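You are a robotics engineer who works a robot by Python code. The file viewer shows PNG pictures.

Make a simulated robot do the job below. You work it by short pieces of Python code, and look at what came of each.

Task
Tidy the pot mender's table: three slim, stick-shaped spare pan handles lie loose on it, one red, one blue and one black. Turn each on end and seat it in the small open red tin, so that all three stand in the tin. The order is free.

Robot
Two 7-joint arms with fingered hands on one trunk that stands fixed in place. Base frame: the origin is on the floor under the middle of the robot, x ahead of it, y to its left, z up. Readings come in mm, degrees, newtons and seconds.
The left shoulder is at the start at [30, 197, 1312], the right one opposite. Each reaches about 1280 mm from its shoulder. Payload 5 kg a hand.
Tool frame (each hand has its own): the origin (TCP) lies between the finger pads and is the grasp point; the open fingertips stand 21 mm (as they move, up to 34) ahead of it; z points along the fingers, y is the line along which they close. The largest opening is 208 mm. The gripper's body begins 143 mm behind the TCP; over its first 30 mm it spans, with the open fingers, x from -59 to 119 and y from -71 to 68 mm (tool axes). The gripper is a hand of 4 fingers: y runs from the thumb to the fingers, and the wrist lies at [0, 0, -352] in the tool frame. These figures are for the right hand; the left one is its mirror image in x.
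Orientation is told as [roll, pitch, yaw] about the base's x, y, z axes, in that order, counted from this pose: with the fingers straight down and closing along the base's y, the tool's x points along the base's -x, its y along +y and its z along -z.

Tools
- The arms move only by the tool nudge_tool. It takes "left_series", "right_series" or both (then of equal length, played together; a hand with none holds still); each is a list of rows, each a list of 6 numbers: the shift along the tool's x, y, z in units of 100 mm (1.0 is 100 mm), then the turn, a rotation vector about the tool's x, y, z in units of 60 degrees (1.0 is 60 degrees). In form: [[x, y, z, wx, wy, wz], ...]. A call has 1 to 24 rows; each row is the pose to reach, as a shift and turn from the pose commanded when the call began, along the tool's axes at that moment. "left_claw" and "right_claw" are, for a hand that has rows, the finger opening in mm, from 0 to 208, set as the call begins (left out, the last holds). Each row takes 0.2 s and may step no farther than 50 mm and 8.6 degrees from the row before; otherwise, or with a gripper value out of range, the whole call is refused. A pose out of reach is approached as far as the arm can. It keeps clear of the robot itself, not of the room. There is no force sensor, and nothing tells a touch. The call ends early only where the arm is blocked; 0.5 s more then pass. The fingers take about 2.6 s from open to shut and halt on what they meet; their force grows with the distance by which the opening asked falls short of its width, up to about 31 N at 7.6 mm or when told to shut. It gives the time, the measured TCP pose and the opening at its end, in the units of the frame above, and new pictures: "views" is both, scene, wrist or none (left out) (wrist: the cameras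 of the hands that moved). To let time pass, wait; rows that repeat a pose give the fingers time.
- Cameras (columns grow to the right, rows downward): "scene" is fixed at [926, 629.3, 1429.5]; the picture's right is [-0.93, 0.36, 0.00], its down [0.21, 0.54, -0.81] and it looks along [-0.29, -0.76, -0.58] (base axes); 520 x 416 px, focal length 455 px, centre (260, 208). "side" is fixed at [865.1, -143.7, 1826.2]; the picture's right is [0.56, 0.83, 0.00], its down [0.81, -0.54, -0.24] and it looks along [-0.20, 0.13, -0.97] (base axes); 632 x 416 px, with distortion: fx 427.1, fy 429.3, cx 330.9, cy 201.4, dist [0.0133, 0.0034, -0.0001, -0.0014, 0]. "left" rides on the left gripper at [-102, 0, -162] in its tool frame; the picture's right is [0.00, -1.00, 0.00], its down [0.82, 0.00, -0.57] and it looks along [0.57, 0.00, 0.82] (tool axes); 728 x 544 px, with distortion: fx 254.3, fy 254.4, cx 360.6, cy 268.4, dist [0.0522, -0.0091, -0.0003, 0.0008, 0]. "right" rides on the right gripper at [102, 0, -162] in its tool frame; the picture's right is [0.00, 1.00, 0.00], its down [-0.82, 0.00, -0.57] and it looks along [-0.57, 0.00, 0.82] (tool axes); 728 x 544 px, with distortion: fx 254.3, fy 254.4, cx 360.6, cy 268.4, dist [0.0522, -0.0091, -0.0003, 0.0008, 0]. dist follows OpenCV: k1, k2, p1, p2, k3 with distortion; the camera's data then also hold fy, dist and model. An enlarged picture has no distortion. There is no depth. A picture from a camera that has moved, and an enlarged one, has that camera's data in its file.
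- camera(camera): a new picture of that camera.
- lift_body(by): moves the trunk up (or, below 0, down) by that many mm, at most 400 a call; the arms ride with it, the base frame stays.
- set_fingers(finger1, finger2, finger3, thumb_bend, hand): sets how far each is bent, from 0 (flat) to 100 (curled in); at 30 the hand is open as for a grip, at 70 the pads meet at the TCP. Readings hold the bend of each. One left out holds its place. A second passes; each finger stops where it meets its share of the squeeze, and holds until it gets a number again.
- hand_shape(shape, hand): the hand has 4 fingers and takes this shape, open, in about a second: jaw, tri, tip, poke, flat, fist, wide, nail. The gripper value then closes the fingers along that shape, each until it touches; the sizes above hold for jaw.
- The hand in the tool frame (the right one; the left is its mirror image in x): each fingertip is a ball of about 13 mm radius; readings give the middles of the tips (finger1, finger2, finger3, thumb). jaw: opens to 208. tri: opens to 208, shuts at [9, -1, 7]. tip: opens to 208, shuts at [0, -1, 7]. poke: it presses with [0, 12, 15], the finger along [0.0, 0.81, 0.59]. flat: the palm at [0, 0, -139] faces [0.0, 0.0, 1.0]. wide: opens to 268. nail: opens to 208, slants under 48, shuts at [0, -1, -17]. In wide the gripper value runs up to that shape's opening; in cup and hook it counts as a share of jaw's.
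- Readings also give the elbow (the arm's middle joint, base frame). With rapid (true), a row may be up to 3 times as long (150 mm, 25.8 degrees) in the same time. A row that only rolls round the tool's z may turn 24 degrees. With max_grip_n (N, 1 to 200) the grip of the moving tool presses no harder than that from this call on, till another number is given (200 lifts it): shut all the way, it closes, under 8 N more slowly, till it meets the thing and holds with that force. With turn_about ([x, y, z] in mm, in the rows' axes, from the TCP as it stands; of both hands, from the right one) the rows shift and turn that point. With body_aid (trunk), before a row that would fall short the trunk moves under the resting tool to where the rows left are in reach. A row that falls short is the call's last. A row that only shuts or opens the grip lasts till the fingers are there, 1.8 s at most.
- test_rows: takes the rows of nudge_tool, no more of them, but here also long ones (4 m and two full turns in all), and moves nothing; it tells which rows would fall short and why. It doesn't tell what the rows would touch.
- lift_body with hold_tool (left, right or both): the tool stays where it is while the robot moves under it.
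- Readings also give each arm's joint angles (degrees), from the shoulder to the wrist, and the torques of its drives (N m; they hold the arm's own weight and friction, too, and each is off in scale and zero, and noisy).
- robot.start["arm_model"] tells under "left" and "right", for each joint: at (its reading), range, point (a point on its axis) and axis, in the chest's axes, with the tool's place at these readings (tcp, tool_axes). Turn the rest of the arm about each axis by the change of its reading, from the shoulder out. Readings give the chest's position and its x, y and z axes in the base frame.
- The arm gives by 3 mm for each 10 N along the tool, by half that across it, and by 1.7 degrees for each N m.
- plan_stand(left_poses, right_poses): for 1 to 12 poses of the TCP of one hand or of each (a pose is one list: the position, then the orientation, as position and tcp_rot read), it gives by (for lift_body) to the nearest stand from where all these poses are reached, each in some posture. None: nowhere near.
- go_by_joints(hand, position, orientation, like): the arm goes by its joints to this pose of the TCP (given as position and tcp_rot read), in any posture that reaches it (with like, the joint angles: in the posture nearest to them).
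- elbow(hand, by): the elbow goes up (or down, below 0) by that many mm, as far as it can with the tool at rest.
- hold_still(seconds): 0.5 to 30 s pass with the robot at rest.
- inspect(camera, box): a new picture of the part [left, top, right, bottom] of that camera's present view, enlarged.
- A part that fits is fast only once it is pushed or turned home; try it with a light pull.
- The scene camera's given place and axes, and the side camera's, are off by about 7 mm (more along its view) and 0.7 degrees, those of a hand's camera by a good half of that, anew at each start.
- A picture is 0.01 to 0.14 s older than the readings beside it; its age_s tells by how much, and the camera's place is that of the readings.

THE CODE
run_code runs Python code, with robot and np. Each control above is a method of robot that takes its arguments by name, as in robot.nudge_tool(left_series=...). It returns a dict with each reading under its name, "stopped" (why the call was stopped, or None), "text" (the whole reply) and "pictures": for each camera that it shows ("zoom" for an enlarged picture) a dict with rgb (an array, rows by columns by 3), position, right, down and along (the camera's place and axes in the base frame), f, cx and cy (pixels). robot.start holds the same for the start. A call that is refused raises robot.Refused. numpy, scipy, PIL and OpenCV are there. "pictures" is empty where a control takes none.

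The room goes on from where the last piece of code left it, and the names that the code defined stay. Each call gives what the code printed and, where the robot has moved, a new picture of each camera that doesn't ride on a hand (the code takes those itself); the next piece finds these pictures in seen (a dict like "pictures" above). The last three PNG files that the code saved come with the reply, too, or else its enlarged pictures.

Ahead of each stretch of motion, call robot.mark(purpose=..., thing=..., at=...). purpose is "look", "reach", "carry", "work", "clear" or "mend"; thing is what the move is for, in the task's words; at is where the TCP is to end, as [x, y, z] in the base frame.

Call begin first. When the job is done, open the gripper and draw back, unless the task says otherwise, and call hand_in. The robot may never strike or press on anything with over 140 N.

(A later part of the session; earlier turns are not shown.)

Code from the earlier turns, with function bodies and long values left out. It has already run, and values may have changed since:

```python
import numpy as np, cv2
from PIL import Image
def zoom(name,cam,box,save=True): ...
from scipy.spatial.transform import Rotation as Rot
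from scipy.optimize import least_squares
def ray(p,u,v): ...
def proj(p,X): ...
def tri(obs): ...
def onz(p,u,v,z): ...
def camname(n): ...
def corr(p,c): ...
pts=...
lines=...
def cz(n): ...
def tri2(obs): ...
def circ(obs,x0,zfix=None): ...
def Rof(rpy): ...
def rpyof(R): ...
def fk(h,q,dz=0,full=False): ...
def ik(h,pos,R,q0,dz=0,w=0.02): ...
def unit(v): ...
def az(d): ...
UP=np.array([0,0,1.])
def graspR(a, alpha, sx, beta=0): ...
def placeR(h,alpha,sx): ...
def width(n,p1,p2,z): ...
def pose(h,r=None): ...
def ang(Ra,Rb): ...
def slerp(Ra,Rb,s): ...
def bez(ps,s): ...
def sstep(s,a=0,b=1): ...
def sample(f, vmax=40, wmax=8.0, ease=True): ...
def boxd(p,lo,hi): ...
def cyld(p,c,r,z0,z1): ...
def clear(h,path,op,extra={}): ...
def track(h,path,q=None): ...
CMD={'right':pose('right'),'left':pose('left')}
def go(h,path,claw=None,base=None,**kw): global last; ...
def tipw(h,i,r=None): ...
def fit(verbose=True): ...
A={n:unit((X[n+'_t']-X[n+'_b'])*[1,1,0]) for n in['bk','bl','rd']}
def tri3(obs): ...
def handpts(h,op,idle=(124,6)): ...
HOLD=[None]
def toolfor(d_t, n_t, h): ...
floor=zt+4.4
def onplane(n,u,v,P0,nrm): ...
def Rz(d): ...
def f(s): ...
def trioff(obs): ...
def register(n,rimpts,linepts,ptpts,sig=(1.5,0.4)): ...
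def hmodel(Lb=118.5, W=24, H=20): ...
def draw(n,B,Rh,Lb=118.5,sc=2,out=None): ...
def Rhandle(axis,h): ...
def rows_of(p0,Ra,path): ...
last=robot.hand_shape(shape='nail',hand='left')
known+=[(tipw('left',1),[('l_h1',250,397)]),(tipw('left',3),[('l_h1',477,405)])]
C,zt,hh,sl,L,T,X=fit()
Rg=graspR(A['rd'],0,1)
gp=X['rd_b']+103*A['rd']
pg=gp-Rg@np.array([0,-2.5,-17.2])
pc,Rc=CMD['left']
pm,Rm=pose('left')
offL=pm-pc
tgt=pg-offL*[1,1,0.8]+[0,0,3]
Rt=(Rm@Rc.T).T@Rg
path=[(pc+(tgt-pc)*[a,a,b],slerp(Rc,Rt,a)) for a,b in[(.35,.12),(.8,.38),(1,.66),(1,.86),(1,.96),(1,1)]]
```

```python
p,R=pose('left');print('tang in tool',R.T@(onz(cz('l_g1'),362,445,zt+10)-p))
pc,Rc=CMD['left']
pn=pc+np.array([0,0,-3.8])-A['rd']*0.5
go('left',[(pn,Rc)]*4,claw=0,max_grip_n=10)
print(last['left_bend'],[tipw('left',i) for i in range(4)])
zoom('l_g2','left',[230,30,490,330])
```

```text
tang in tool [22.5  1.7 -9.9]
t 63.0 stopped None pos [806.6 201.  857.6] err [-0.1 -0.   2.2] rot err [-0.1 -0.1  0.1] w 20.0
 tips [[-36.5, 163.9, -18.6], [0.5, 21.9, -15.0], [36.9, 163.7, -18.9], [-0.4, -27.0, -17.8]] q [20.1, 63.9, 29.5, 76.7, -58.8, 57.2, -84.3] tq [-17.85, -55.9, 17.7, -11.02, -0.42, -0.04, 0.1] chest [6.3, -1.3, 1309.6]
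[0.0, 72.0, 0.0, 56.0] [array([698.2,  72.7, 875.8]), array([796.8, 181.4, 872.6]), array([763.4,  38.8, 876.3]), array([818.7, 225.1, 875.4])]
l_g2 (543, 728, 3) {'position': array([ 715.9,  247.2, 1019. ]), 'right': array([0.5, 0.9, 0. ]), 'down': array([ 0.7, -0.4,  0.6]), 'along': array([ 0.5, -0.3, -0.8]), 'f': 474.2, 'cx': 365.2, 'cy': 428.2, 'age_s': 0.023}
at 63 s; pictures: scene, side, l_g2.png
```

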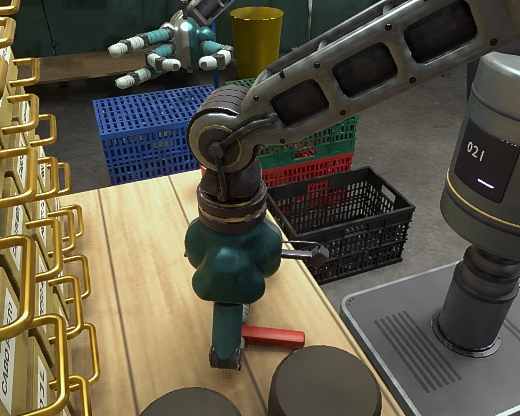

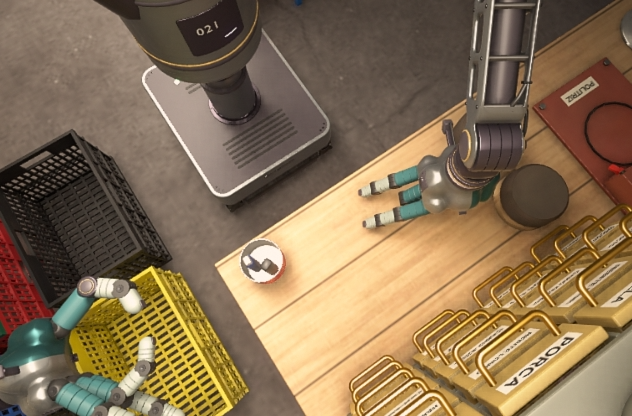

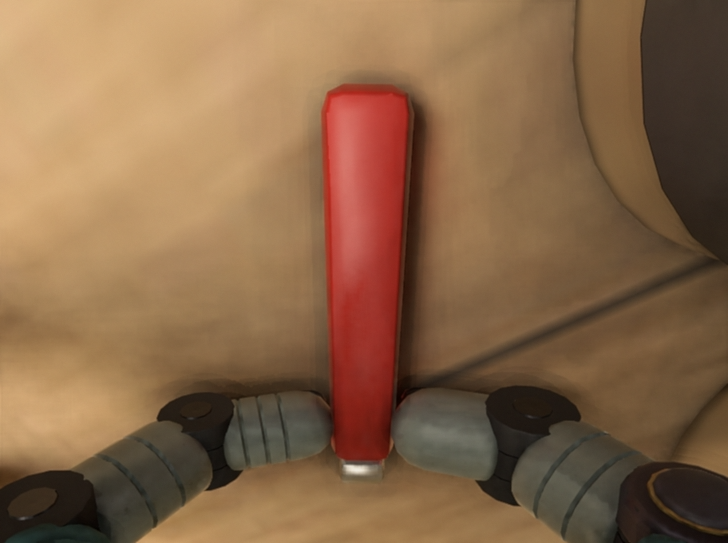

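```python
d_t=unit([-1,0,0]);ax_t=np.array([0,-2.5,-12.5]);low_t=ax_t+102.5*d_t
HOLD[0]=(ax_t-15*d_t,low_t-12*d_t)
spot_rd=np.append(T[:2],0)+23*az(136);h=az(-44)
Rp=toolfor(d_t,np.array([0,0,1.]),h)
ph=spot_rd+[0,0,964]-Rp@low_t-np.array([0,0.5,1.5])
pc,Rc=CMD['left']
stand={'black':lambda p:cyld(p,np.array([726.3,-196.]),14,860,996),'blue':lambda p:cyld(p,np.array([700.2,-223.4]),14,860,996),
       'righthand':lambda p:boxd(p,[590,-600,1010],[890,-392,1200])}
lift=[(pc+np.array(d),Rc) for d in[(0,0,4),(0,-1,12),(-1,-3,23)]]
p1=lift[-1][0]
f=lambda s:(bez([p1,p1+[-8,-30,150],ph-h*110+[0,40,35],ph],s),slerp(Rc,Rp,sstep(s,0.03,0.97)))
pp=sample(f,vmax=33,wmax=8.0);path=lift+pp
print(len(path),ph)
for i in range(len(path)): print(i,path[i][0],clear('left',[path[i]],24,stand))
tr=track('left',path);print(tr[::2],tr[-1])
pd=ph-[0,0,964-floor]
print(clear('left',[(pd,Rp)],24,stand));HOLD[0]=None;print(clear('left',[(pd,Rp)],42,stand));HOLD[0]=(ax_t-15*d_t,low_t-12*d_t)
print(robot.test_rows(left_series=rows_of(pc,Rc,path+[(pd,Rp)]))['text'])
```

```text
20 [ 696.2 -197.7 1065. ]
0 [806.7 201.  859.4] {'table': (-21.4, 'idle-37', 0), 'w1': (42.1, 'handle', 0), 'w2': (27.4, 'thumb', 0)}
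1 [806.7 200.  867.4] {'table': (-13.4, 'idle-37', 0), 'w1': (43.1, 'handle', 0), 'w2': (28.4, 'thumb', 0)}
2 [805.7 198.  878.4] {'table': (-2.4, 'idle-37', 0), 'w1': (45.2, 'handle', 0), 'w2': (32.8, 'thumb', 0)}
3 [804.3 194.1 893.8] {'table': (13.0, 'idle-37', 0), 'w1': (49.3, 'handle', 0), 'w2': (42.6, 'thumb', 0)}
4 [798.1 182.  922.6] {'table': (41.3, 'idle-37', 0), 'w1': (61.9, 'handle', 0), 'w2': (69.4, 'thumb', 0)}
5 [788.8 165.3 948.1] {'table': (65.5, 'idle-37', 0)}
6 [777.4 145.6 970.4] {}
7 [764.8 123.5 989.8] {}
8 [ 751.8   99.8 1006.7] {}
9 [ 738.7   75.  1021.3] {}
10 [ 726.3   49.9 1033.7] {}
11 [ 714.6   24.2 1044.3] {}
12 [ 703.7   -2.3 1053.4] {}
13 [ 693.7  -30.1 1061.1] {}
14 [ 685.1  -59.8 1067.3] {}
15 [ 678.8  -90.8 1071.7] {}
16 [ 676.2 -122.5 1073.7] {'tin': (61.9, 'handle', 0)}
17 [ 678.8 -154.2 1072.8] {'tin': (35.7, 'handle', 0), 'black': (50.7, 'handle', 0), 'blue': (59.2, 'handle', 0)}
18 [ 688.4 -184.2 1068.5] {'tin': (23.7, 'handle', 0), 'black': (22.3, 'handle', 0), 'blue': (25.2, 'handle', 0)}
19 [ 696.2 -197.7 1065. ] {'tin': (20.2, 'handle', 0), 'black': (10.4, 'handle', 0), 'blue': (9.9, 'handle', 0)}
[[  19.7   65.    29.4   75.   -58.6   58.   -85.     0. ]
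 [  19.4   63.6   30.    75.7  -58.    59.   -84.9    0. ]
 [  19.3   59.3   31.6   80.   -57.    58.9  -83.2    0. ]
 [  22.4   51.1   34.5   93.5  -58.8   47.8  -78.     0. ]
 [  25.4   42.8   34.7  109.   -66.6   28.6  -68.4    0. ]
 [  37.7   44.2   46.7  122.3 -111.7   21.   -30.4    0.2]
 [  53.6   62.5   63.4  131.7 -145.2   33.7  -17.3    0. ]
 [  62.7   88.8   69.1  135.7 -163.    40.6  -29.5    0.1]
 [  70.9  117.    71.4  132.8 -163.    35.4  -59.8    7.8]
 [  65.1  117.    70.8  125.3 -163.    25.7  -60.4   34.9]] [  62.9  117.    71.3  123.5 -163.    25.5  -59.9   38. ]
{'table': (0.9, 'handle', 0), 'tin': (-36.3, 'handle', 0), 'black': (9.7, 'thumbtip', 0), 'blue': (9.9, 'handle', 0)}
{'table': (34.8, 'cam', 0), 'tin': (11.6, 'thumbtip', 0), 'black': (11.6, 'thumbtip', 0), 'blue': (14.4, 'f2tip', 0)}
every row is in reach
left fingertips at the last pose, as now bent (base frame): [[567.0, -301.0, 932.0], [669.0, -202.0, 969.0], [567.0, -301.0, 1006.0], [701.0, -165.0, 969.0]]
at 63 s; pictures: scene, side
```

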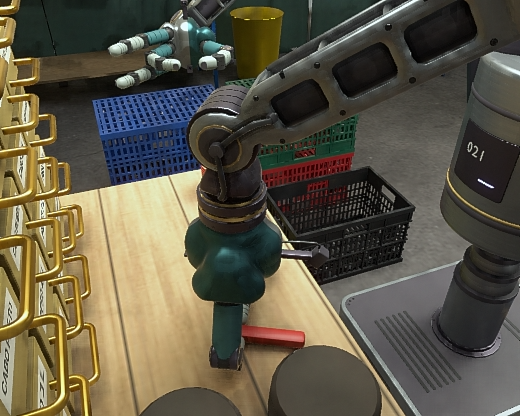

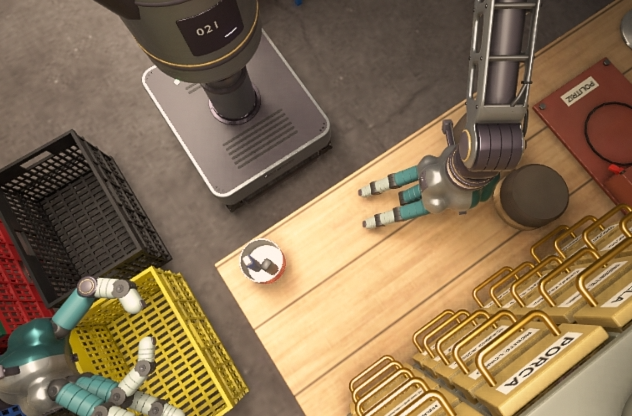

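```python
q0=np.array(last['left_joint angles'])
for qi in([20,70,25,120,-50,-60,-130],[10,70,20,125,-40,-70,-125],[30,75,35,120,-60,-50,-130]):
    q1,e=ik('left',ph,Rp,np.array(qi,float));print(q1,e)
q1,e=ik('left',ph,Rp,np.array([20,70,25,120,-50,-60,-130.]))
qs,e=ik('left',p1,Rc,q0)
for s in np.linspace(0,1,9):
    p,R,ps=fk('left',qs+(q1-qs)*s,full=True);z=R[:,2]
    print(round(s,2),p,'z az/el',np.round(np.degrees([np.arctan2(z[1],z[0]),np.arcsin(z[2])]),0),'y',np.round(np.degrees([np.arctan2(R[1,1],R[0,1]),np.arcsin(R[2,1])]),0),'elbow',ps[3])
```

```text
[  20.2   72.    26.9  124.7  -40.8  -67.3 -134. ] 0.002428051855165579
[  12.1   68.7   19.   124.7  -39.3  -73.  -126.7] 0.00043140370872919763
[  27.8   76.3   34.1  124.7  -41.6  -61.3 -141.6] 0.005056392947669206
code65:9: RuntimeWarning: invalid value encountered in arcsin
  print(round(s,2),p,'z az/el',np.round(np.degrees([np.arctan2(z[1],z[0]),np.arcsin(z[2])]),0),'y',np.round(np.degrees([np.arctan2(R[1,1],R[0,1]),np.arcsin(R[2,1])]),0),'elbow',ps[3])
0.0 [805.7 198.  878.4] z az/el [28. nan] y [-118.   -0.] elbow [ 456.8  378.1 1438. ]
0.12 [811.3 101.3 849.7] z az/el [-59. -77.] y [-127.    5.] elbow [ 459.6  377.2 1429.4]
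0.25 [805.7   7.5 842.2] z az/el [-62. -64.] y [-135.    8.] elbow [ 462.2  376.2 1420.8]
0.38 [791.8 -76.1 854.4] z az/el [-63. -52.] y [-142.    8.] elbow [ 464.7  375.2 1412.2]
0.5 [ 773.1 -143.7  883.1] z az/el [-62. -40.] y [-146.    7.] elbow [ 467.1  374.1 1403.5]
0.62 [ 752.8 -191.1  923.7] z az/el [-60. -28.] y [-147.    5.] elbow [ 469.2  372.9 1394.8]
0.75 [ 732.9 -215.9  970.9] z az/el [-56. -17.] y [-145.    3.] elbow [ 471.2  371.7 1386.1]
0.88 [ 714.2 -217.7 1019.4] z az/el [-51.  -8.] y [-141.    1.] elbow [ 473.1  370.4 1377.3]
1.0 [ 696.2 -197.7 1065. ] z az/el [-44.   0.] y [-134.   -0.] elbow [ 474.8  369.1 1368.6]
at 63 s; pictures: none, as the robot has not moved
```

```python
SS=np.linspace(0,1,13)
want=[p1,p1+[-8,-45,150],ph-h*75+[10,45,45],ph]
def qpath(x,s): return bez([qs,qs+(q1-qs)/3+x[:7],qs+(q1-qs)*2/3+x[7:],q1],s)
def res(x):
    r=list(x*0.35)
    for s in SS[1:-1]:
        p,R=fk('left',qpath(x,s));r+=list((p-bez(want,s))*0.3);r.append(np.degrees(np.arcsin(R[2,1]))*0.3)
    return np.array(r)
xs=least_squares(res,np.zeros(14)).x;print(xs)
def orth(R):
    U,_,Vt=np.linalg.svd(R);return U@Vt
def f(s):
    p,R=fk('left',qpath(xs,s));return p,orth(R)
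pp=sample(f,vmax=33,wmax=8.0);pp[-1]=(ph,Rp);path=lift+pp
print(len(path))
for i in range(len(path)): print(i,path[i][0],np.round(ang(path[i][1],Rc)),clear('left',[path[i]],24,stand))
tr=track('left',path);print(tr[::2],tr[-1])
print(robot.test_rows(left_series=rows_of(pc,Rc,path+[(pd,Rp)]))['text'])
```

```text
[ 14.6 -32.1   6.7  21.    5.    1.6   0.2   8.6 -38.8   0.1  28.5   1.2   5.    2.6]
20
0 [806.7 201.  859.4] 0.0 {'table': (-21.4, 'idle-37', 0), 'w1': (42.1, 'handle', 0), 'w2': (27.4, 'thumb', 0)}
1 [806.7 200.  867.4] 0.0 {'table': (-13.4, 'idle-37', 0), 'w1': (43.1, 'handle', 0), 'w2': (28.4, 'thumb', 0)}
2 [805.7 198.  878.4] 0.0 {'table': (-2.4, 'idle-37', 0), 'w1': (45.2, 'handle', 0), 'w2': (32.8, 'thumb', 0)}
3 [806.9 193.5 893.3] 4.0 {'table': (12.4, 'idle-37', 0), 'w1': (47.1, 'handle', 0), 'w2': (39.8, 'thumb', 0)}
4 [805.4 181.  921.7] 11.0 {'table': (39.6, 'idle-37', 0), 'w1': (55.0, 'handle', 0), 'w2': (62.1, 'thumb', 0)}
5 [799.4 164.2 947.2] 18.0 {'table': (60.1, 'handle', 0), 'w1': (68.4, 'handle', 0)}
6 [790.  143.8 968.8] 24.0 {}
7 [778.6 120.9 986.5] 30.0 {}
8 [ 766.3   96.3 1001.1] 36.0 {}
9 [ 753.9   70.5 1013.5] 42.0 {}
10 [ 742.    43.9 1024.6] 47.0 {}
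11 [ 731.    16.6 1034.9] 52.0 {}
12 [ 721.   -11.1 1045. ] 57.0 {}
13 [ 712.3  -39.3 1055.1] 62.0 {}
14 [ 705.2  -68.  1065.1] 68.0 {}
15 [ 700.   -97.2 1074.6] 73.0 {}
16 [ 697.  -127.3 1082.2] 79.0 {}
17 [ 696.4 -158.1 1084.3] 84.0 {'tin': (48.7, 'handle', 0), 'black': (46.8, 'handle', 0), 'blue': (62.8, 'handle', 0)}
18 [ 696.8 -185.9 1075. ] 89.0 {'tin': (30.9, 'handle', 0), 'black': (17.3, 'handle', 0), 'blue': (25.5, 'handle', 0)}
19 [ 696.2 -197.7 1065. ] 91.0 {'tin': (20.2, 'handle', 0), 'black': (10.4, 'handle', 0), 'blue': (9.9, 'handle', 0)}
[[  19.7   65.    29.4   75.   -58.6   58.   -85.     0. ]
 [  19.4   63.6   30.    75.7  -58.    59.   -84.9    0. ]
 [  25.    57.3   34.6   85.5  -58.4   49.8  -87.7    0. ]
 [  31.3   51.2   39.7   97.7  -60.3   37.3  -90.2    0. ]
 [  35.4   47.5   42.4  107.7  -64.1   24.7  -90.2    0. ]
 [  34.2   44.    38.8  115.6  -70.7    9.4  -85.7    0. ]
 [  21.5   39.6   22.3  121.6  -60.3  -12.9  -94.3    0.1]
 [  17.7   42.2   18.5  125.9  -51.8  -28.9 -105.3    0. ]
 [  16.1   49.7   18.5  127.9  -46.1  -45.9 -115.2    0. ]
 [  14.4   64.7   20.3  125.9  -40.9  -66.6 -125.8    0. ]] [  13.9   69.3   20.8  124.7  -39.7  -71.8 -128.3    0. ]
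every row is in reach
left fingertips at the last pose, as now bent (base frame): [[567.0, -301.0, 932.0], [669.0, -202.0, 969.0], [567.0, -301.0, 1006.0], [701.0, -165.0, 969.0]]
at 63 s; pictures: scene, side
```

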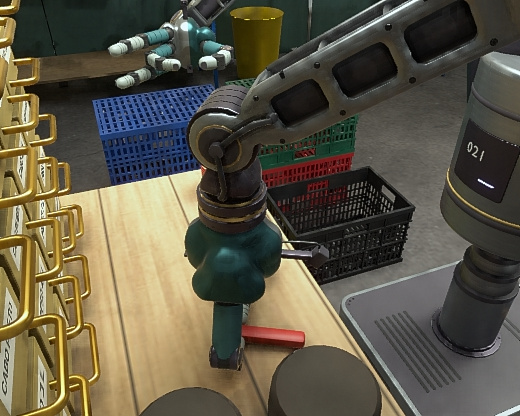

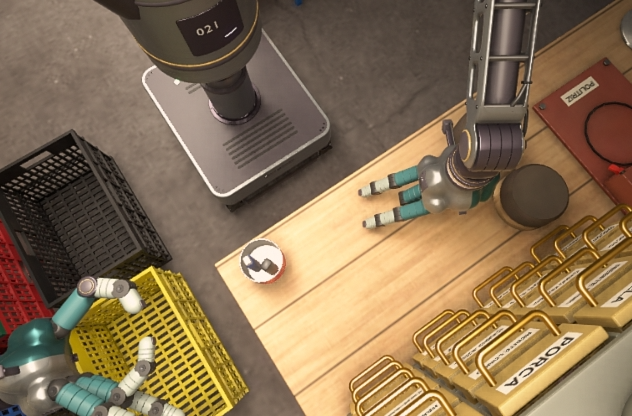

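```python
ph2=ph-h*3+[0,0,2]
path=path[:17]+[(path[17][0]+[0,2,0],path[17][1]),(path[18][0]+[-1.5,6,3],path[18][1]),(ph2+[-0.3,4,3.5],slerp(path[18][1],Rp,.8)),(ph2,Rp)]
print([q[0] for q in path[-5:]])
robot.mark(purpose="carry",thing="red pan handle",at=[696,-197,967])
go('left',path)
print(last['left_bend'])
zoom('l_p1','left',[250,20,470,300]);zoom('sc_p1','scene',[170,70,280,205]);zoom('side_p1','side',[215,215,315,305])
```

```text
[array([ 697. , -127.3, 1082.2]), array([ 696.4, -156.1, 1084.3]), array([ 695.3, -179.9, 1078. ]), array([ 693.7, -191.6, 1070.5]), array([ 694. , -195.6, 1067. ])]
t 67.7 stopped None pos [ 693.3 -194.1 1069.5] err [-0.7  1.5  2.5] rot err [-0.2 -0.1 -0.3] w 18.7
 tips [[-37.1, 124.0, 6.1], [0.3, 19.8, -15.7], [37.3, 128.4, 5.2], [0.4, -26.5, -19.7]] q [11.0, 67.3, 17.6, 126.3, -39.5, -74.6, -125.6] tq [-14.58, -41.3, 18.2, -2.53, -3.54, -5.36, 0.47] chest [5.0, -2.9, 1311.0]
[26.0, 72.0, 23.0, 56.0]
l_p1 (543, 728, 3) {'position': array([576.6, -82.9, 966.6]), 'right': array([ 0.7,  0.7, -0. ]), 'down': array([-0.4,  0.4,  0.8]), 'along': array([ 0.6, -0.6,  0.6]), 'f': 510.6, 'cx': 365.3, 'cy': 479.3, 'age_s': 0.031}
sc_p1 (416, 520, 3) {'position': array([ 926. ,  629.3, 1429.5]), 'right': array([-0.9,  0.4,  0. ]), 'down': array([ 0.2,  0.5, -0.8]), 'along': array([-0.3, -0.8, -0.6]), 'f': 1403.1, 'cx': 367.9, 'cy': 425.2, 'age_s': 0.08}
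side_p1 (415, 632, 3) {'position': array([ 865.1, -143.7, 1826.2]), 'right': array([0.6, 0.8, 0. ]), 'down': array([ 0.8, -0.5, -0.2]), 'along': array([-0.2,  0.1, -1. ]), 'f': 1980.3, 'cx': 620.7, 'cy': -62.6, 'age_s': 0.077}
at 68 s; pictures: scene, side, l_p1.png, sc_p1.png, side_p1.png
```

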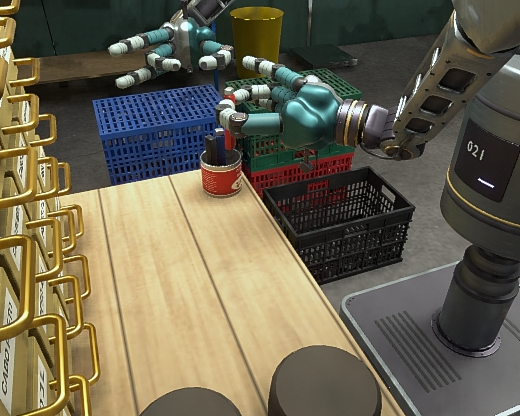

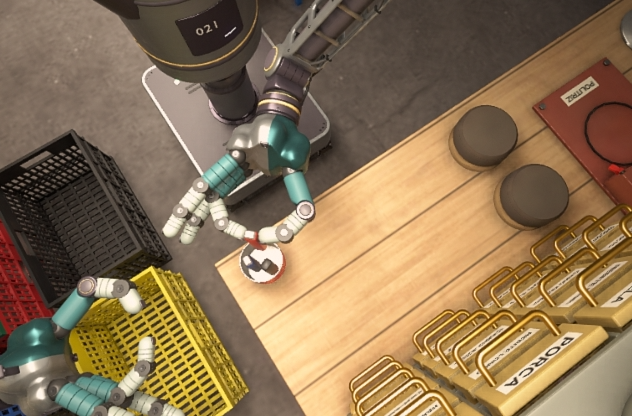

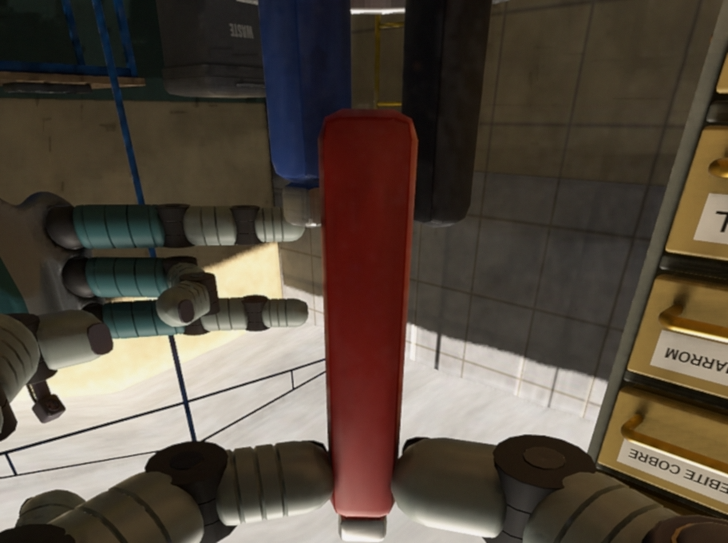

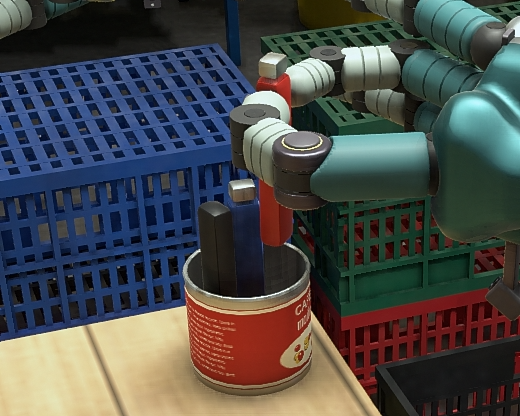

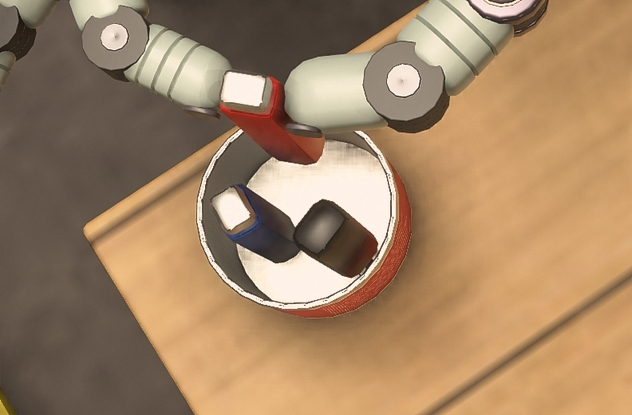

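```python
t_,e=tri3([('l_p1',363,528),('sc_p1',272,66),('side_p1',246,92)]);print('tang',t_,e)
b_,e=trioff([('l_p1',369,110,-8*h),('sc_p1',277,236,[0,0,0])]);print('butt',b_,e,np.linalg.norm(t_-b_))
print('black',tri3([('sc_p1',213,209),('side_p1',318,227)]),'blue',tri3([('sc_p1',242,191),('side_p1',233,210)]),'spot',spot_rd)
zoom('sc_p2','scene',[195,80,265,165]);zoom('side_p2','side',[238,225,290,275])
axis=unit(t_-b_);B=t_-axis*124.3;print(B,np.degrees(np.arctan2(axis[:2],axis[2])))
_hm=hmodel
def hmodel(Lb=118.5): return _hm(Lb,W=22.5,H=18.5)
for n in['l_p1','sc_p2','side_p2']:
    Image.fromarray(draw(n,B,Rhandle(axis,h))).save('m_'+n+'.png')
```

```text
tang [ 685.1 -184.9 1093.4] [2.  1.3 0.8]
butt [ 687.2 -187.8  967.6] [1.7 1.7] 125.7991813321104
black (array([ 727.6, -196.4,  993.8]), array([0.5, 0.5])) blue (array([ 700.2, -222.4,  989.8]), array([0., 0.])) spot [ 688.9 -186.7    0. ]
sc_p2 (416, 520, 3) {'position': array([ 926. ,  629.3, 1429.5]), 'right': array([-0.9,  0.4,  0. ]), 'down': array([ 0.2,  0.5, -0.8]), 'along': array([-0.3, -0.8, -0.6]), 'f': 2228.5, 'cx': 406.8, 'cy': 626.4, 'age_s': 0.08}
side_p2 (415, 632, 3) {'position': array([ 865.1, -143.7, 1826.2]), 'right': array([0.6, 0.8, 0. ]), 'down': array([ 0.8, -0.5, -0.2]), 'along': array([-0.2,  0.1, -1. ]), 'f': 3563.2, 'cx': 873.1, 'cy': -195.8, 'age_s': 0.077}
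[ 687.2 -187.8  969.1] [-1.   1.3]
at 68 s; pictures: m_l_p1.png, m_sc_p2.png, m_side_p2.png
```

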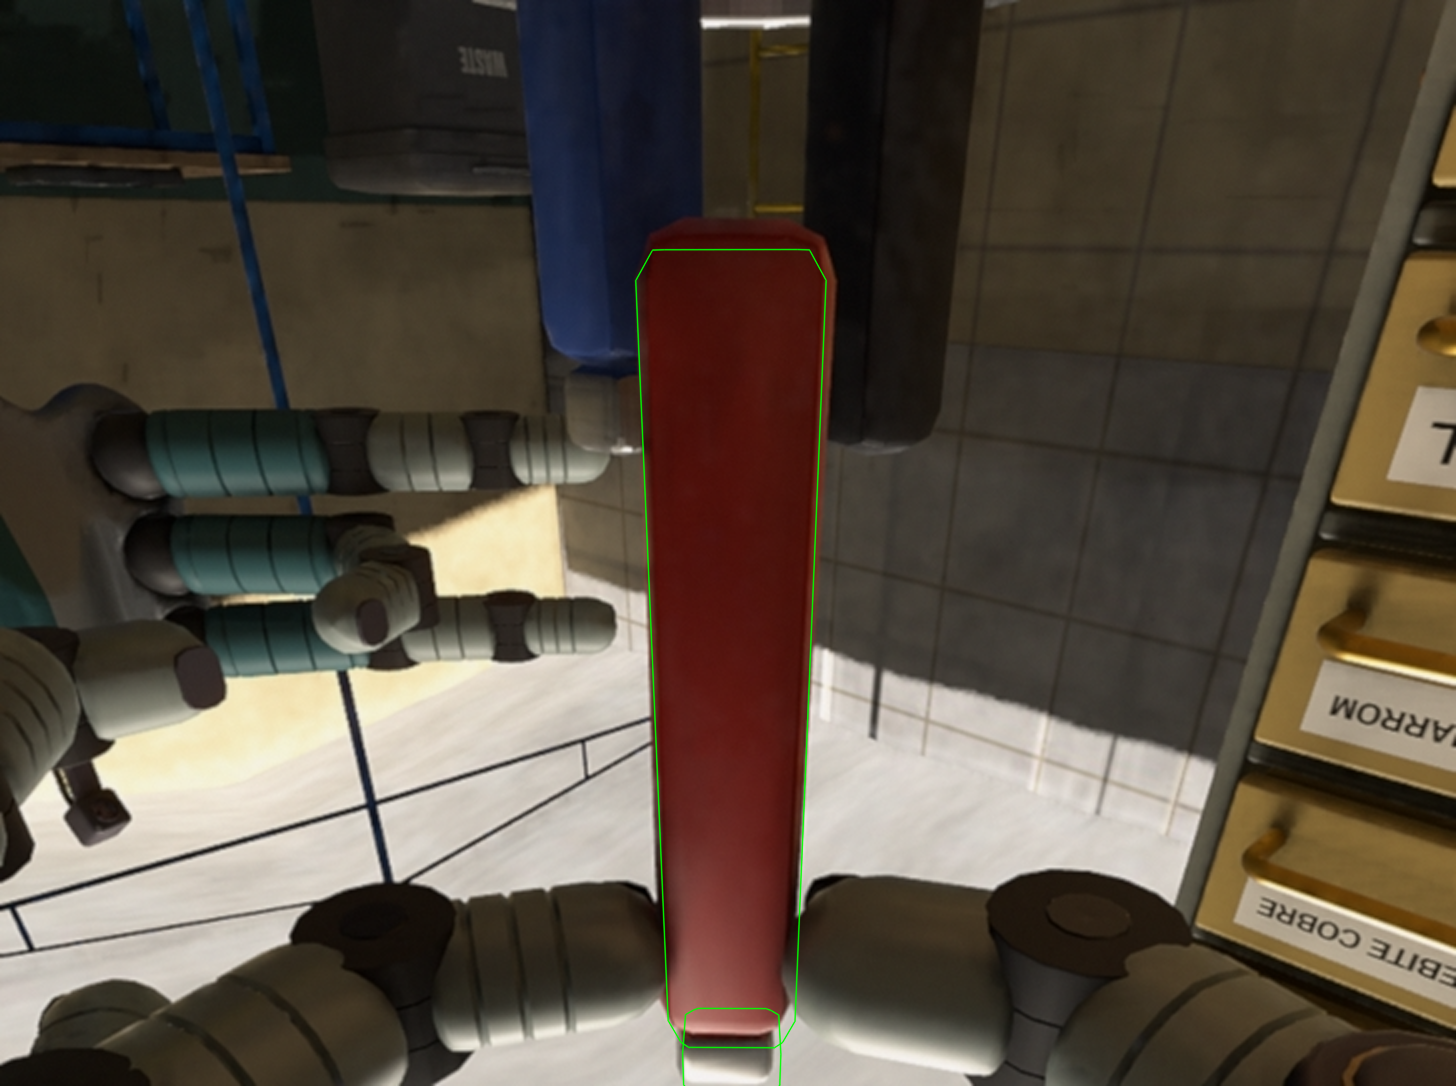

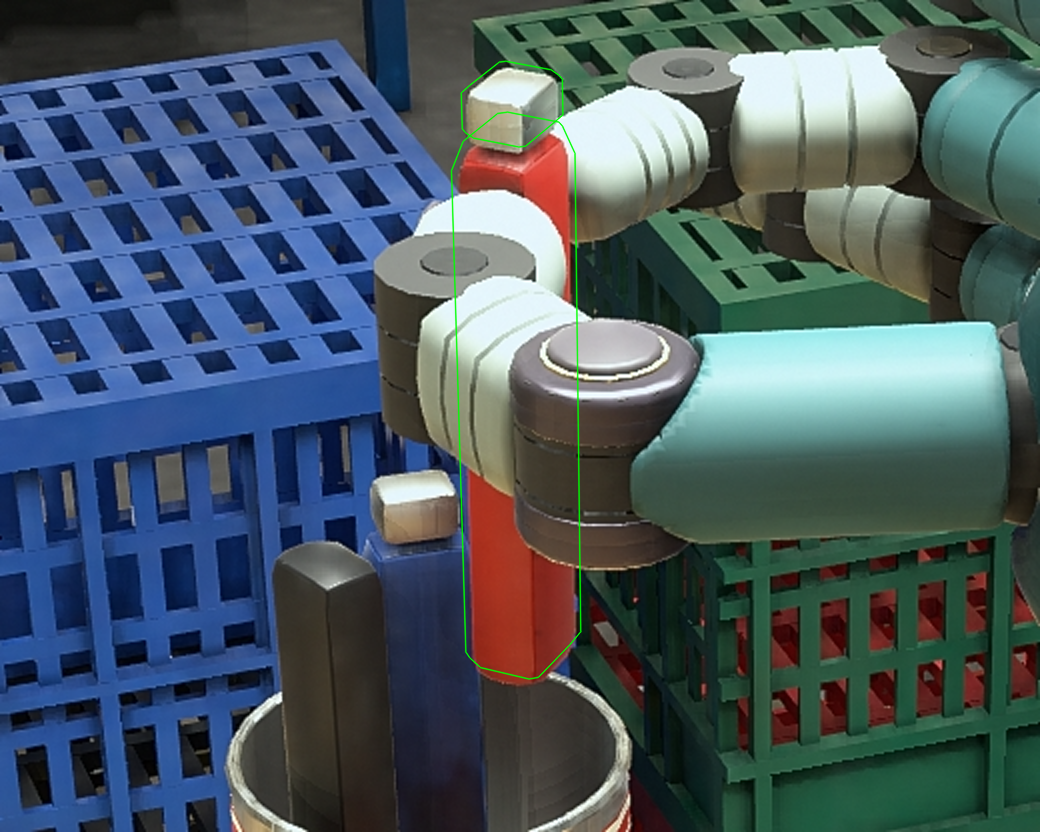

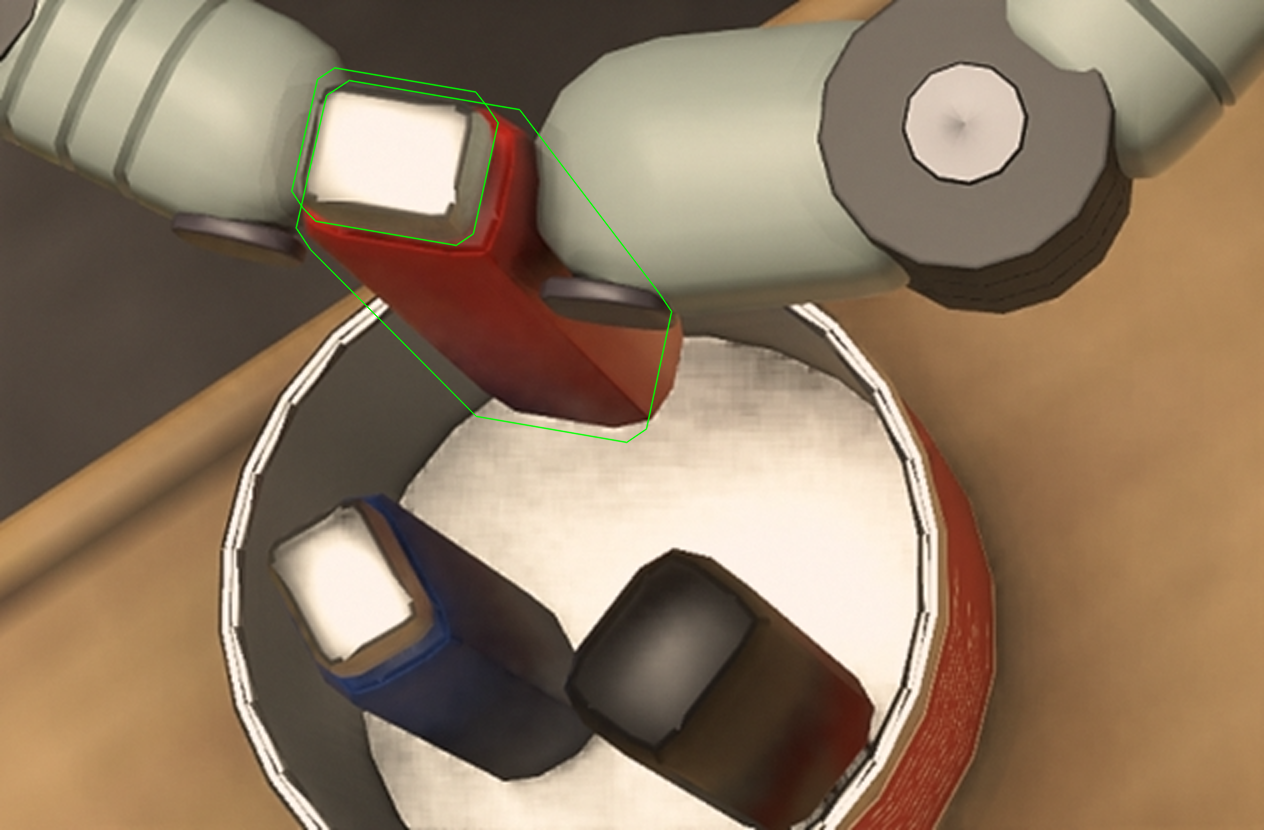

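```python
t2,e=tri3([('sc_p2',256,55),('side_p2',201,82)]);print(t2,e)
pc,Rc=CMD['left'];pm0=pose('left')[0]
tt=np.array([685.4,-184.8,1092]);bb=np.array([687.0,-186.0,967.7])
axn=unit(tt-bb);Q=Rot.from_rotvec(np.cross(axn,UP)*0.8).as_matrix()
bb_new=pm0+Q@(bb-pm0)
d=np.append(np.array([688.3,-186.2])-bb_new[:2],0);dz=989.8-t2[2]-1.0;print(d,dz)
ks=[7,24,48,72,90,-dz-5,-dz-1.5,-dz]
path=[(pc+d*min(1,k/20)+[0,0,-k],slerp(Rc,Q@Rc,min(1,k/20))) for k in ks]
go('left',path)
print('moved',pose('left')[0]-pm0)
zoom('l_p3','left',[250,60,470,330]);zoom('sc_p3','scene',[180,115,260,205]);zoom('side_p3','side',[225,225,305,300])
```

```text
[ 685.5 -184.7 1092.5] [0.3 0.3]
[ 2.3 -1.   0. ] -103.65797193769595
t 69.7 stopped None pos [ 696.1 -195.4  966.1] err [-0.3  1.2  2.8] rot err [-0.4 -0.2 -0.3] w 18.7
 tips [[-37.1, 124.0, 6.1], [0.3, 19.8, -15.7], [37.3, 128.4, 5.2], [0.4, -26.5, -19.7]] q [12.4, 78.4, 13.4, 117.4, -45.3, -76.4, -125.2] tq [-16.55, -40.4, 15.63, -1.78, -3.13, -3.98, 0.31] chest [5.9, -2.9, 1313.4]
moved [   2.8   -1.3 -103.4]
l_p3 (543, 728, 3) {'position': array([578. , -82.5, 865.8]), 'right': array([ 0.7,  0.7, -0. ]), 'down': array([-0.4,  0.4,  0.8]), 'along': array([ 0.6, -0.6,  0.6]), 'f': 523.5, 'cx': 365.3, 'cy': 416.3, 'age_s': 0.024}
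sc_p3 (416, 520, 3) {'position': array([ 926. ,  629.3, 1429.5]), 'right': array([-0.9,  0.4,  0. ]), 'down': array([ 0.2,  0.5, -0.8]), 'along': array([-0.3, -0.8, -0.6]), 'f': 2104.7, 'cx': 444.9, 'cy': 429.9, 'age_s': 0.106}
side_p3 (415, 632, 3) {'position': array([ 865.1, -143.7, 1826.2]), 'right': array([0.6, 0.8, 0. ]), 'down': array([ 0.8, -0.5, -0.2]), 'along': array([-0.2,  0.1, -1. ]), 'f': 2378.1, 'cx': 682.3, 'cy': -130.7, 'age_s': 0.104}
at 70 s; pictures: scene, side, l_p3.png, sc_p3.png, side_p3.png
```

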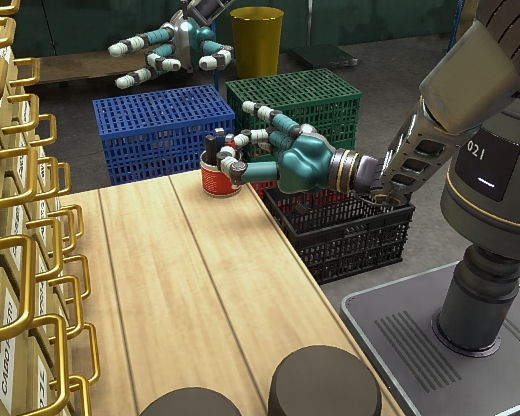

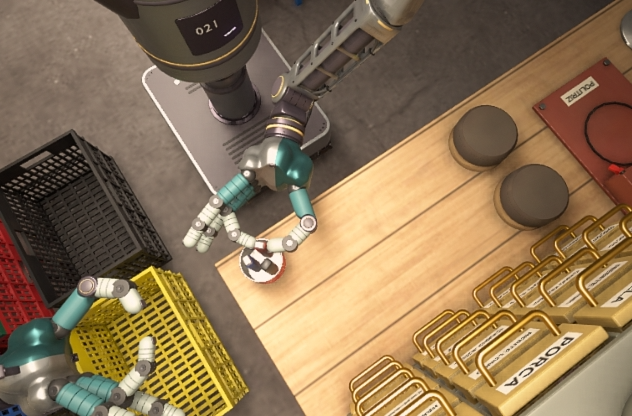

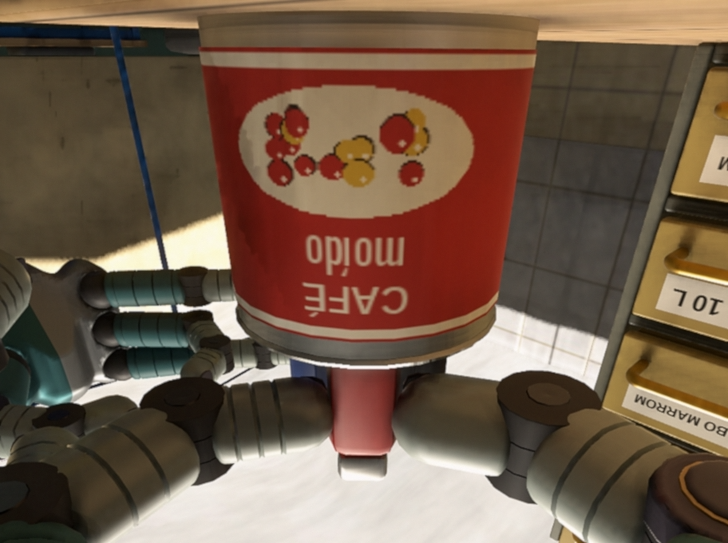

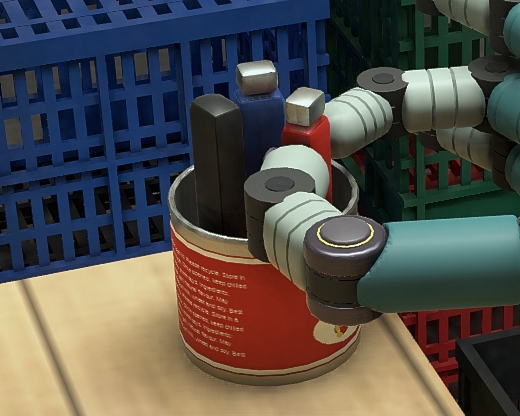

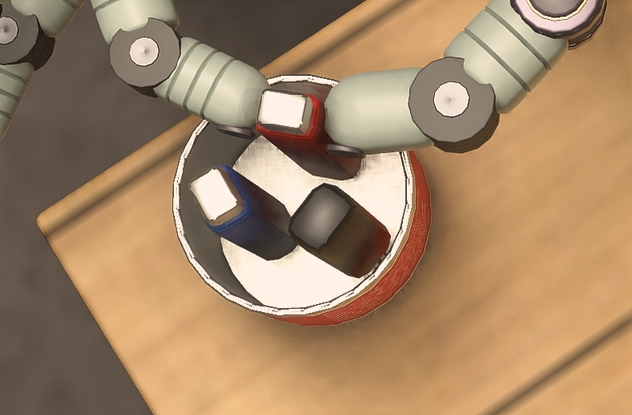

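```python
tr_,e=tri3([('sc_p3',305,107),('side_p3',285,112)]);tb_,e2=tri3([('sc_p3',257,77),('side_p3',215,197)]);print(tr_,e,tb_,e2)
assert tr_[2]<tb_[2]+1.5
robot.mark(purpose="clear",thing="red pan handle",at=[590,-90,1090])
pc,Rc=CMD['left']
go('left',[(pc,Rc)],claw=42)
print(last['left_bend'])
zoom('sc_p3','scene',[180,115,260,205]);zoom('side_p3','side',[225,225,305,300])
```

```text
[ 688.1 -186.7  990.1] [0.2 0.2] [ 699.8 -222.9  990.2] [0.2 0.2]
t 71.2 stopped None pos [ 695.4 -195.7  965.5] err [-1.   0.9  2.2] rot err [-0.3 -0.  -0.4] w 41.7
 tips [[-36.8, 161.1, -18.4], [0.1, 33.9, -15.6], [37.0, 155.2, -12.9], [0.0, -36.5, -19.4]] q [12.4, 78.4, 13.4, 117.4, -45.3, -76.3, -125.2] tq [-15.15, -42.13, 17.79, -0.16, -3.34, -5.21, 0.26] chest [6.0, -2.9, 1313.4]
[1.0, 67.0, 3.0, 52.0]
sc_p3 (416, 520, 3) {'position': array([ 926. ,  629.3, 1429.5]), 'right': array([-0.9,  0.4,  0. ]), 'down': array([ 0.2,  0.5, -0.8]), 'along': array([-0.3, -0.8, -0.6]), 'f': 2104.7, 'cx': 444.9, 'cy': 429.9, 'age_s': 0.081}
side_p3 (415, 632, 3) {'position': array([ 865.1, -143.7, 1826.2]), 'right': array([0.6, 0.8, 0. ]), 'down': array([ 0.8, -0.5, -0.2]), 'along': array([-0.2,  0.1, -1. ]), 'f': 2378.1, 'cx': 682.3, 'cy': -130.7, 'age_s': 0.078}
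at 71 s; pictures: scene, side, sc_p3.png, side_p3.png
```

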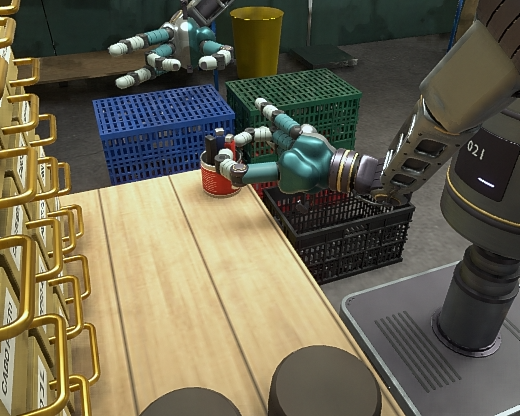

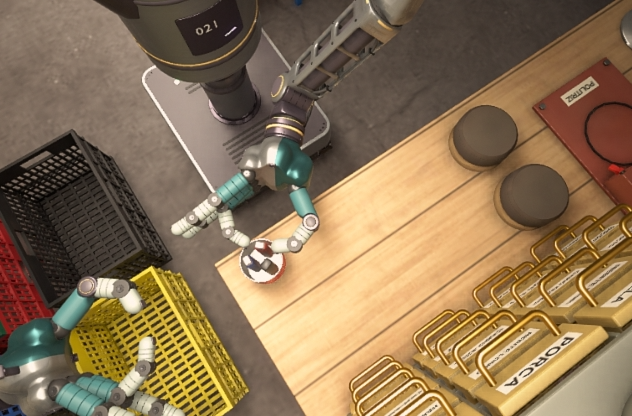

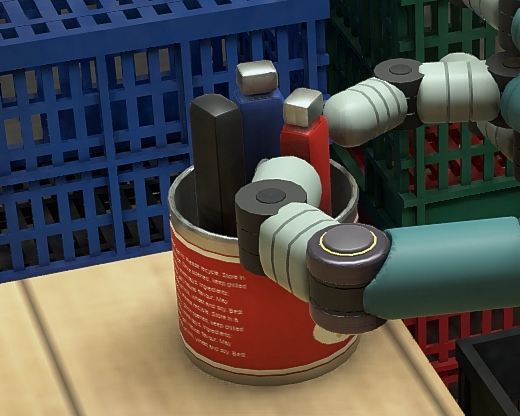

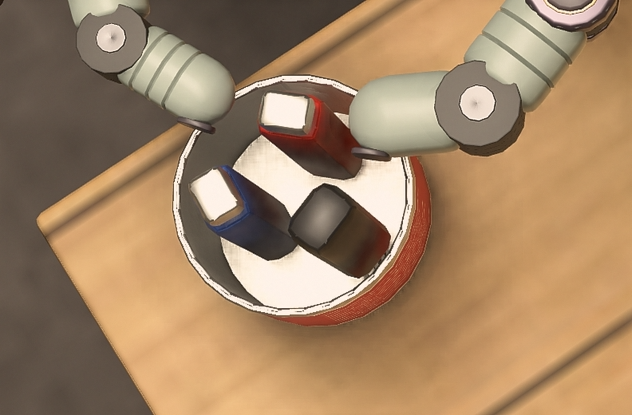

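```python
HOLD[0]=None
pc,Rc=CMD['left']
stand['red']=lambda p:cyld(p,np.array([688.1,-186.7]),14,860,996)
endp=np.array([610,-30,1095.])
path=sample(lambda s:(bez([pc,pc-h*70+[0,0,30],endp+[8,-45,-30],endp],s),Rc),vmax=33)
print(len(path),[clear('left',[q],42,stand) for q in path[:3]])
tx=robot.test_rows(left_series=rows_of(pc,Rc,path))['text'];print(tx)
assert 'every row' in tx
robot.mark(purpose="clear",thing="red pan handle",at=[610,-30,1095])
go('left',path)
zoom('sc_f','scene',[180,115,260,205]);zoom('side_f','side',[225,225,305,300]);zoom('side_all','side',[200,60,632,416])
print('red',tri3([('sc_f',303,107),('side_f',287,115)]),'blue',tri3([('sc_f',257,77),('side_f',215,197)]),'black',tri3([('sc_f',215,104),('side_f',319,215)]))
```

```text
9 [{'table': (45.3, 'cam', 0), 'tin': (16.3, 'thumbtip', 0), 'black': (25.2, 'thumbtip', 0), 'blue': (26.6, 'f2tip', 0), 'red': (10.1, 'thumbtip', 0)}, {'table': (64.0, 'cam', 0), 'tin': (38.4, 'f2tip', 0), 'black': (50.3, 'thumbtip', 0), 'blue': (50.2, 'f2tip', 0), 'red': (26.0, 'f2tip', 0)}, {'tin': (63.3, 'f2tip', 0), 'red': (44.4, 'f2tip', 0)}]
every row is in reach
left fingertips at the last pose, as now bent (base frame): [[483.0, -132.0, 1061.0], [574.0, -42.0, 1098.0], [491.0, -131.0, 1135.0], [620.0, 11.0, 1097.0]]
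t 73.5 stopped None pos [ 608.1  -29.1 1095.8] err [-1.9  0.9  0.8] rot err [ 0.1  0.1 -0.4] w 42.0
 tips [[-36.9, 164.0, -19.1], [0.1, 33.9, -15.6], [37.1, 161.7, -17.1], [0.0, -36.5, -19.4]] q [23.1, 53.7, 6.9, 141.8, -56.9, -78.6, -121.1] tq [-11.22, -34.85, 14.17, -0.12, -3.01, -5.56, 0.45] chest [5.0, -2.0, 1309.1]
sc_f (416, 520, 3) {'position': array([ 926. ,  629.3, 1429.5]), 'right': array([-0.9,  0.4,  0. ]), 'down': array([ 0.2,  0.5, -0.8]), 'along': array([-0.3, -0.8, -0.6]), 'f': 2104.7, 'cx': 444.9, 'cy': 429.9, 'age_s': 0.059}
side_f (415, 632, 3) {'position': array([ 865.1, -143.7, 1826.2]), 'right': array([0.6, 0.8, 0. ]), 'down': array([ 0.8, -0.5, -0.2]), 'along': array([-0.2,  0.1, -1. ]), 'f': 2378.1, 'cx': 682.3, 'cy': -130.7, 'age_s': 0.056}
side_all (415, 632, 3) {'position': array([ 865.1, -143.7, 1826.2]), 'right': array([0.6, 0.8, 0. ]), 'down': array([ 0.8, -0.5, -0.2]), 'along': array([-0.2,  0.1, -1. ]), 'f': 501.7, 'cx': 245.0, 'cy': 164.9, 'age_s': 0.056}
red (array([ 689.3, -186.6,  990.3]), array([0.4, 0.4])) blue (array([ 699.8, -222.9,  990.2]), array([0.2, 0.2])) black (array([ 726.9, -195.9,  994.6]), array([0.2, 0.2]))
at 73 s; pictures: scene, side, sc_f.png, side_f.png, side_all.png
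```

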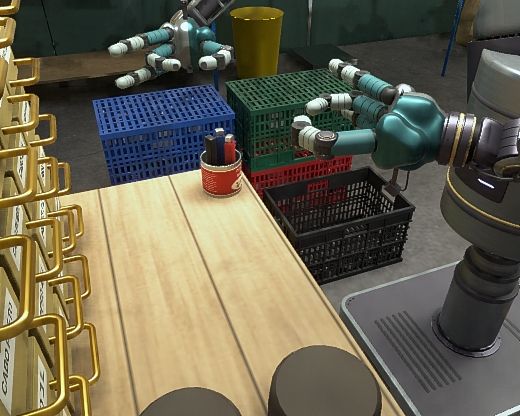

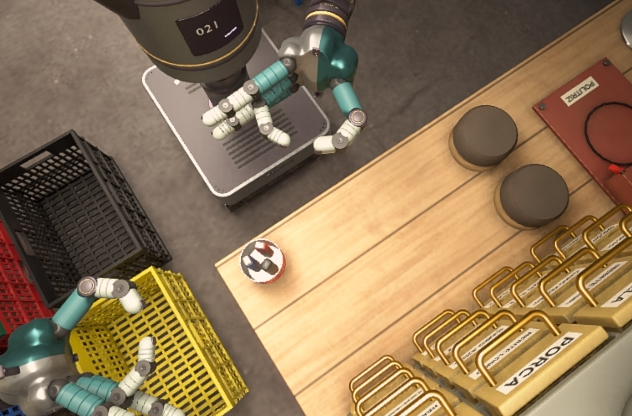

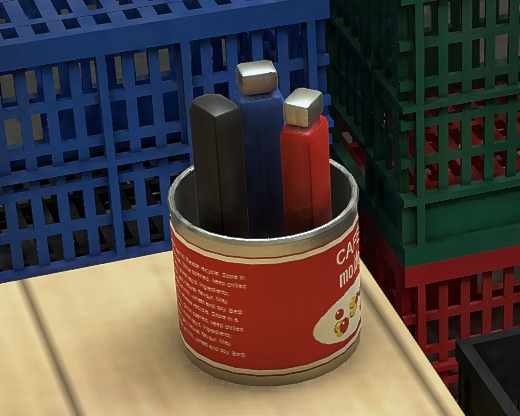

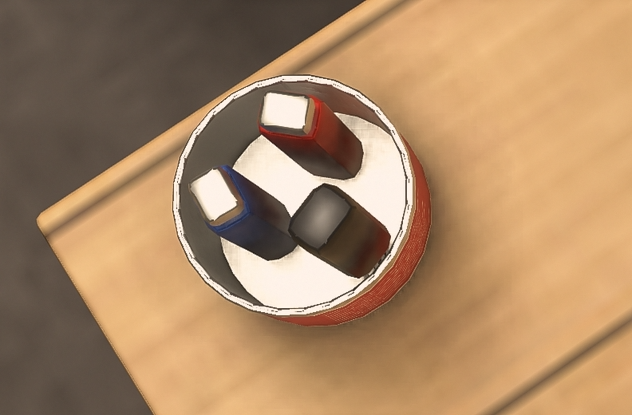

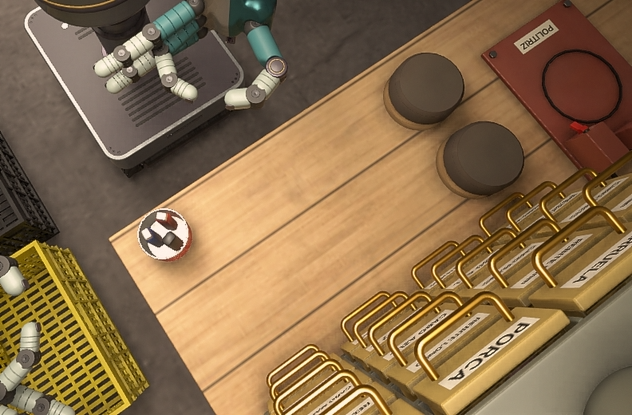

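Request:
hand_in()

```text
Handed in.
```

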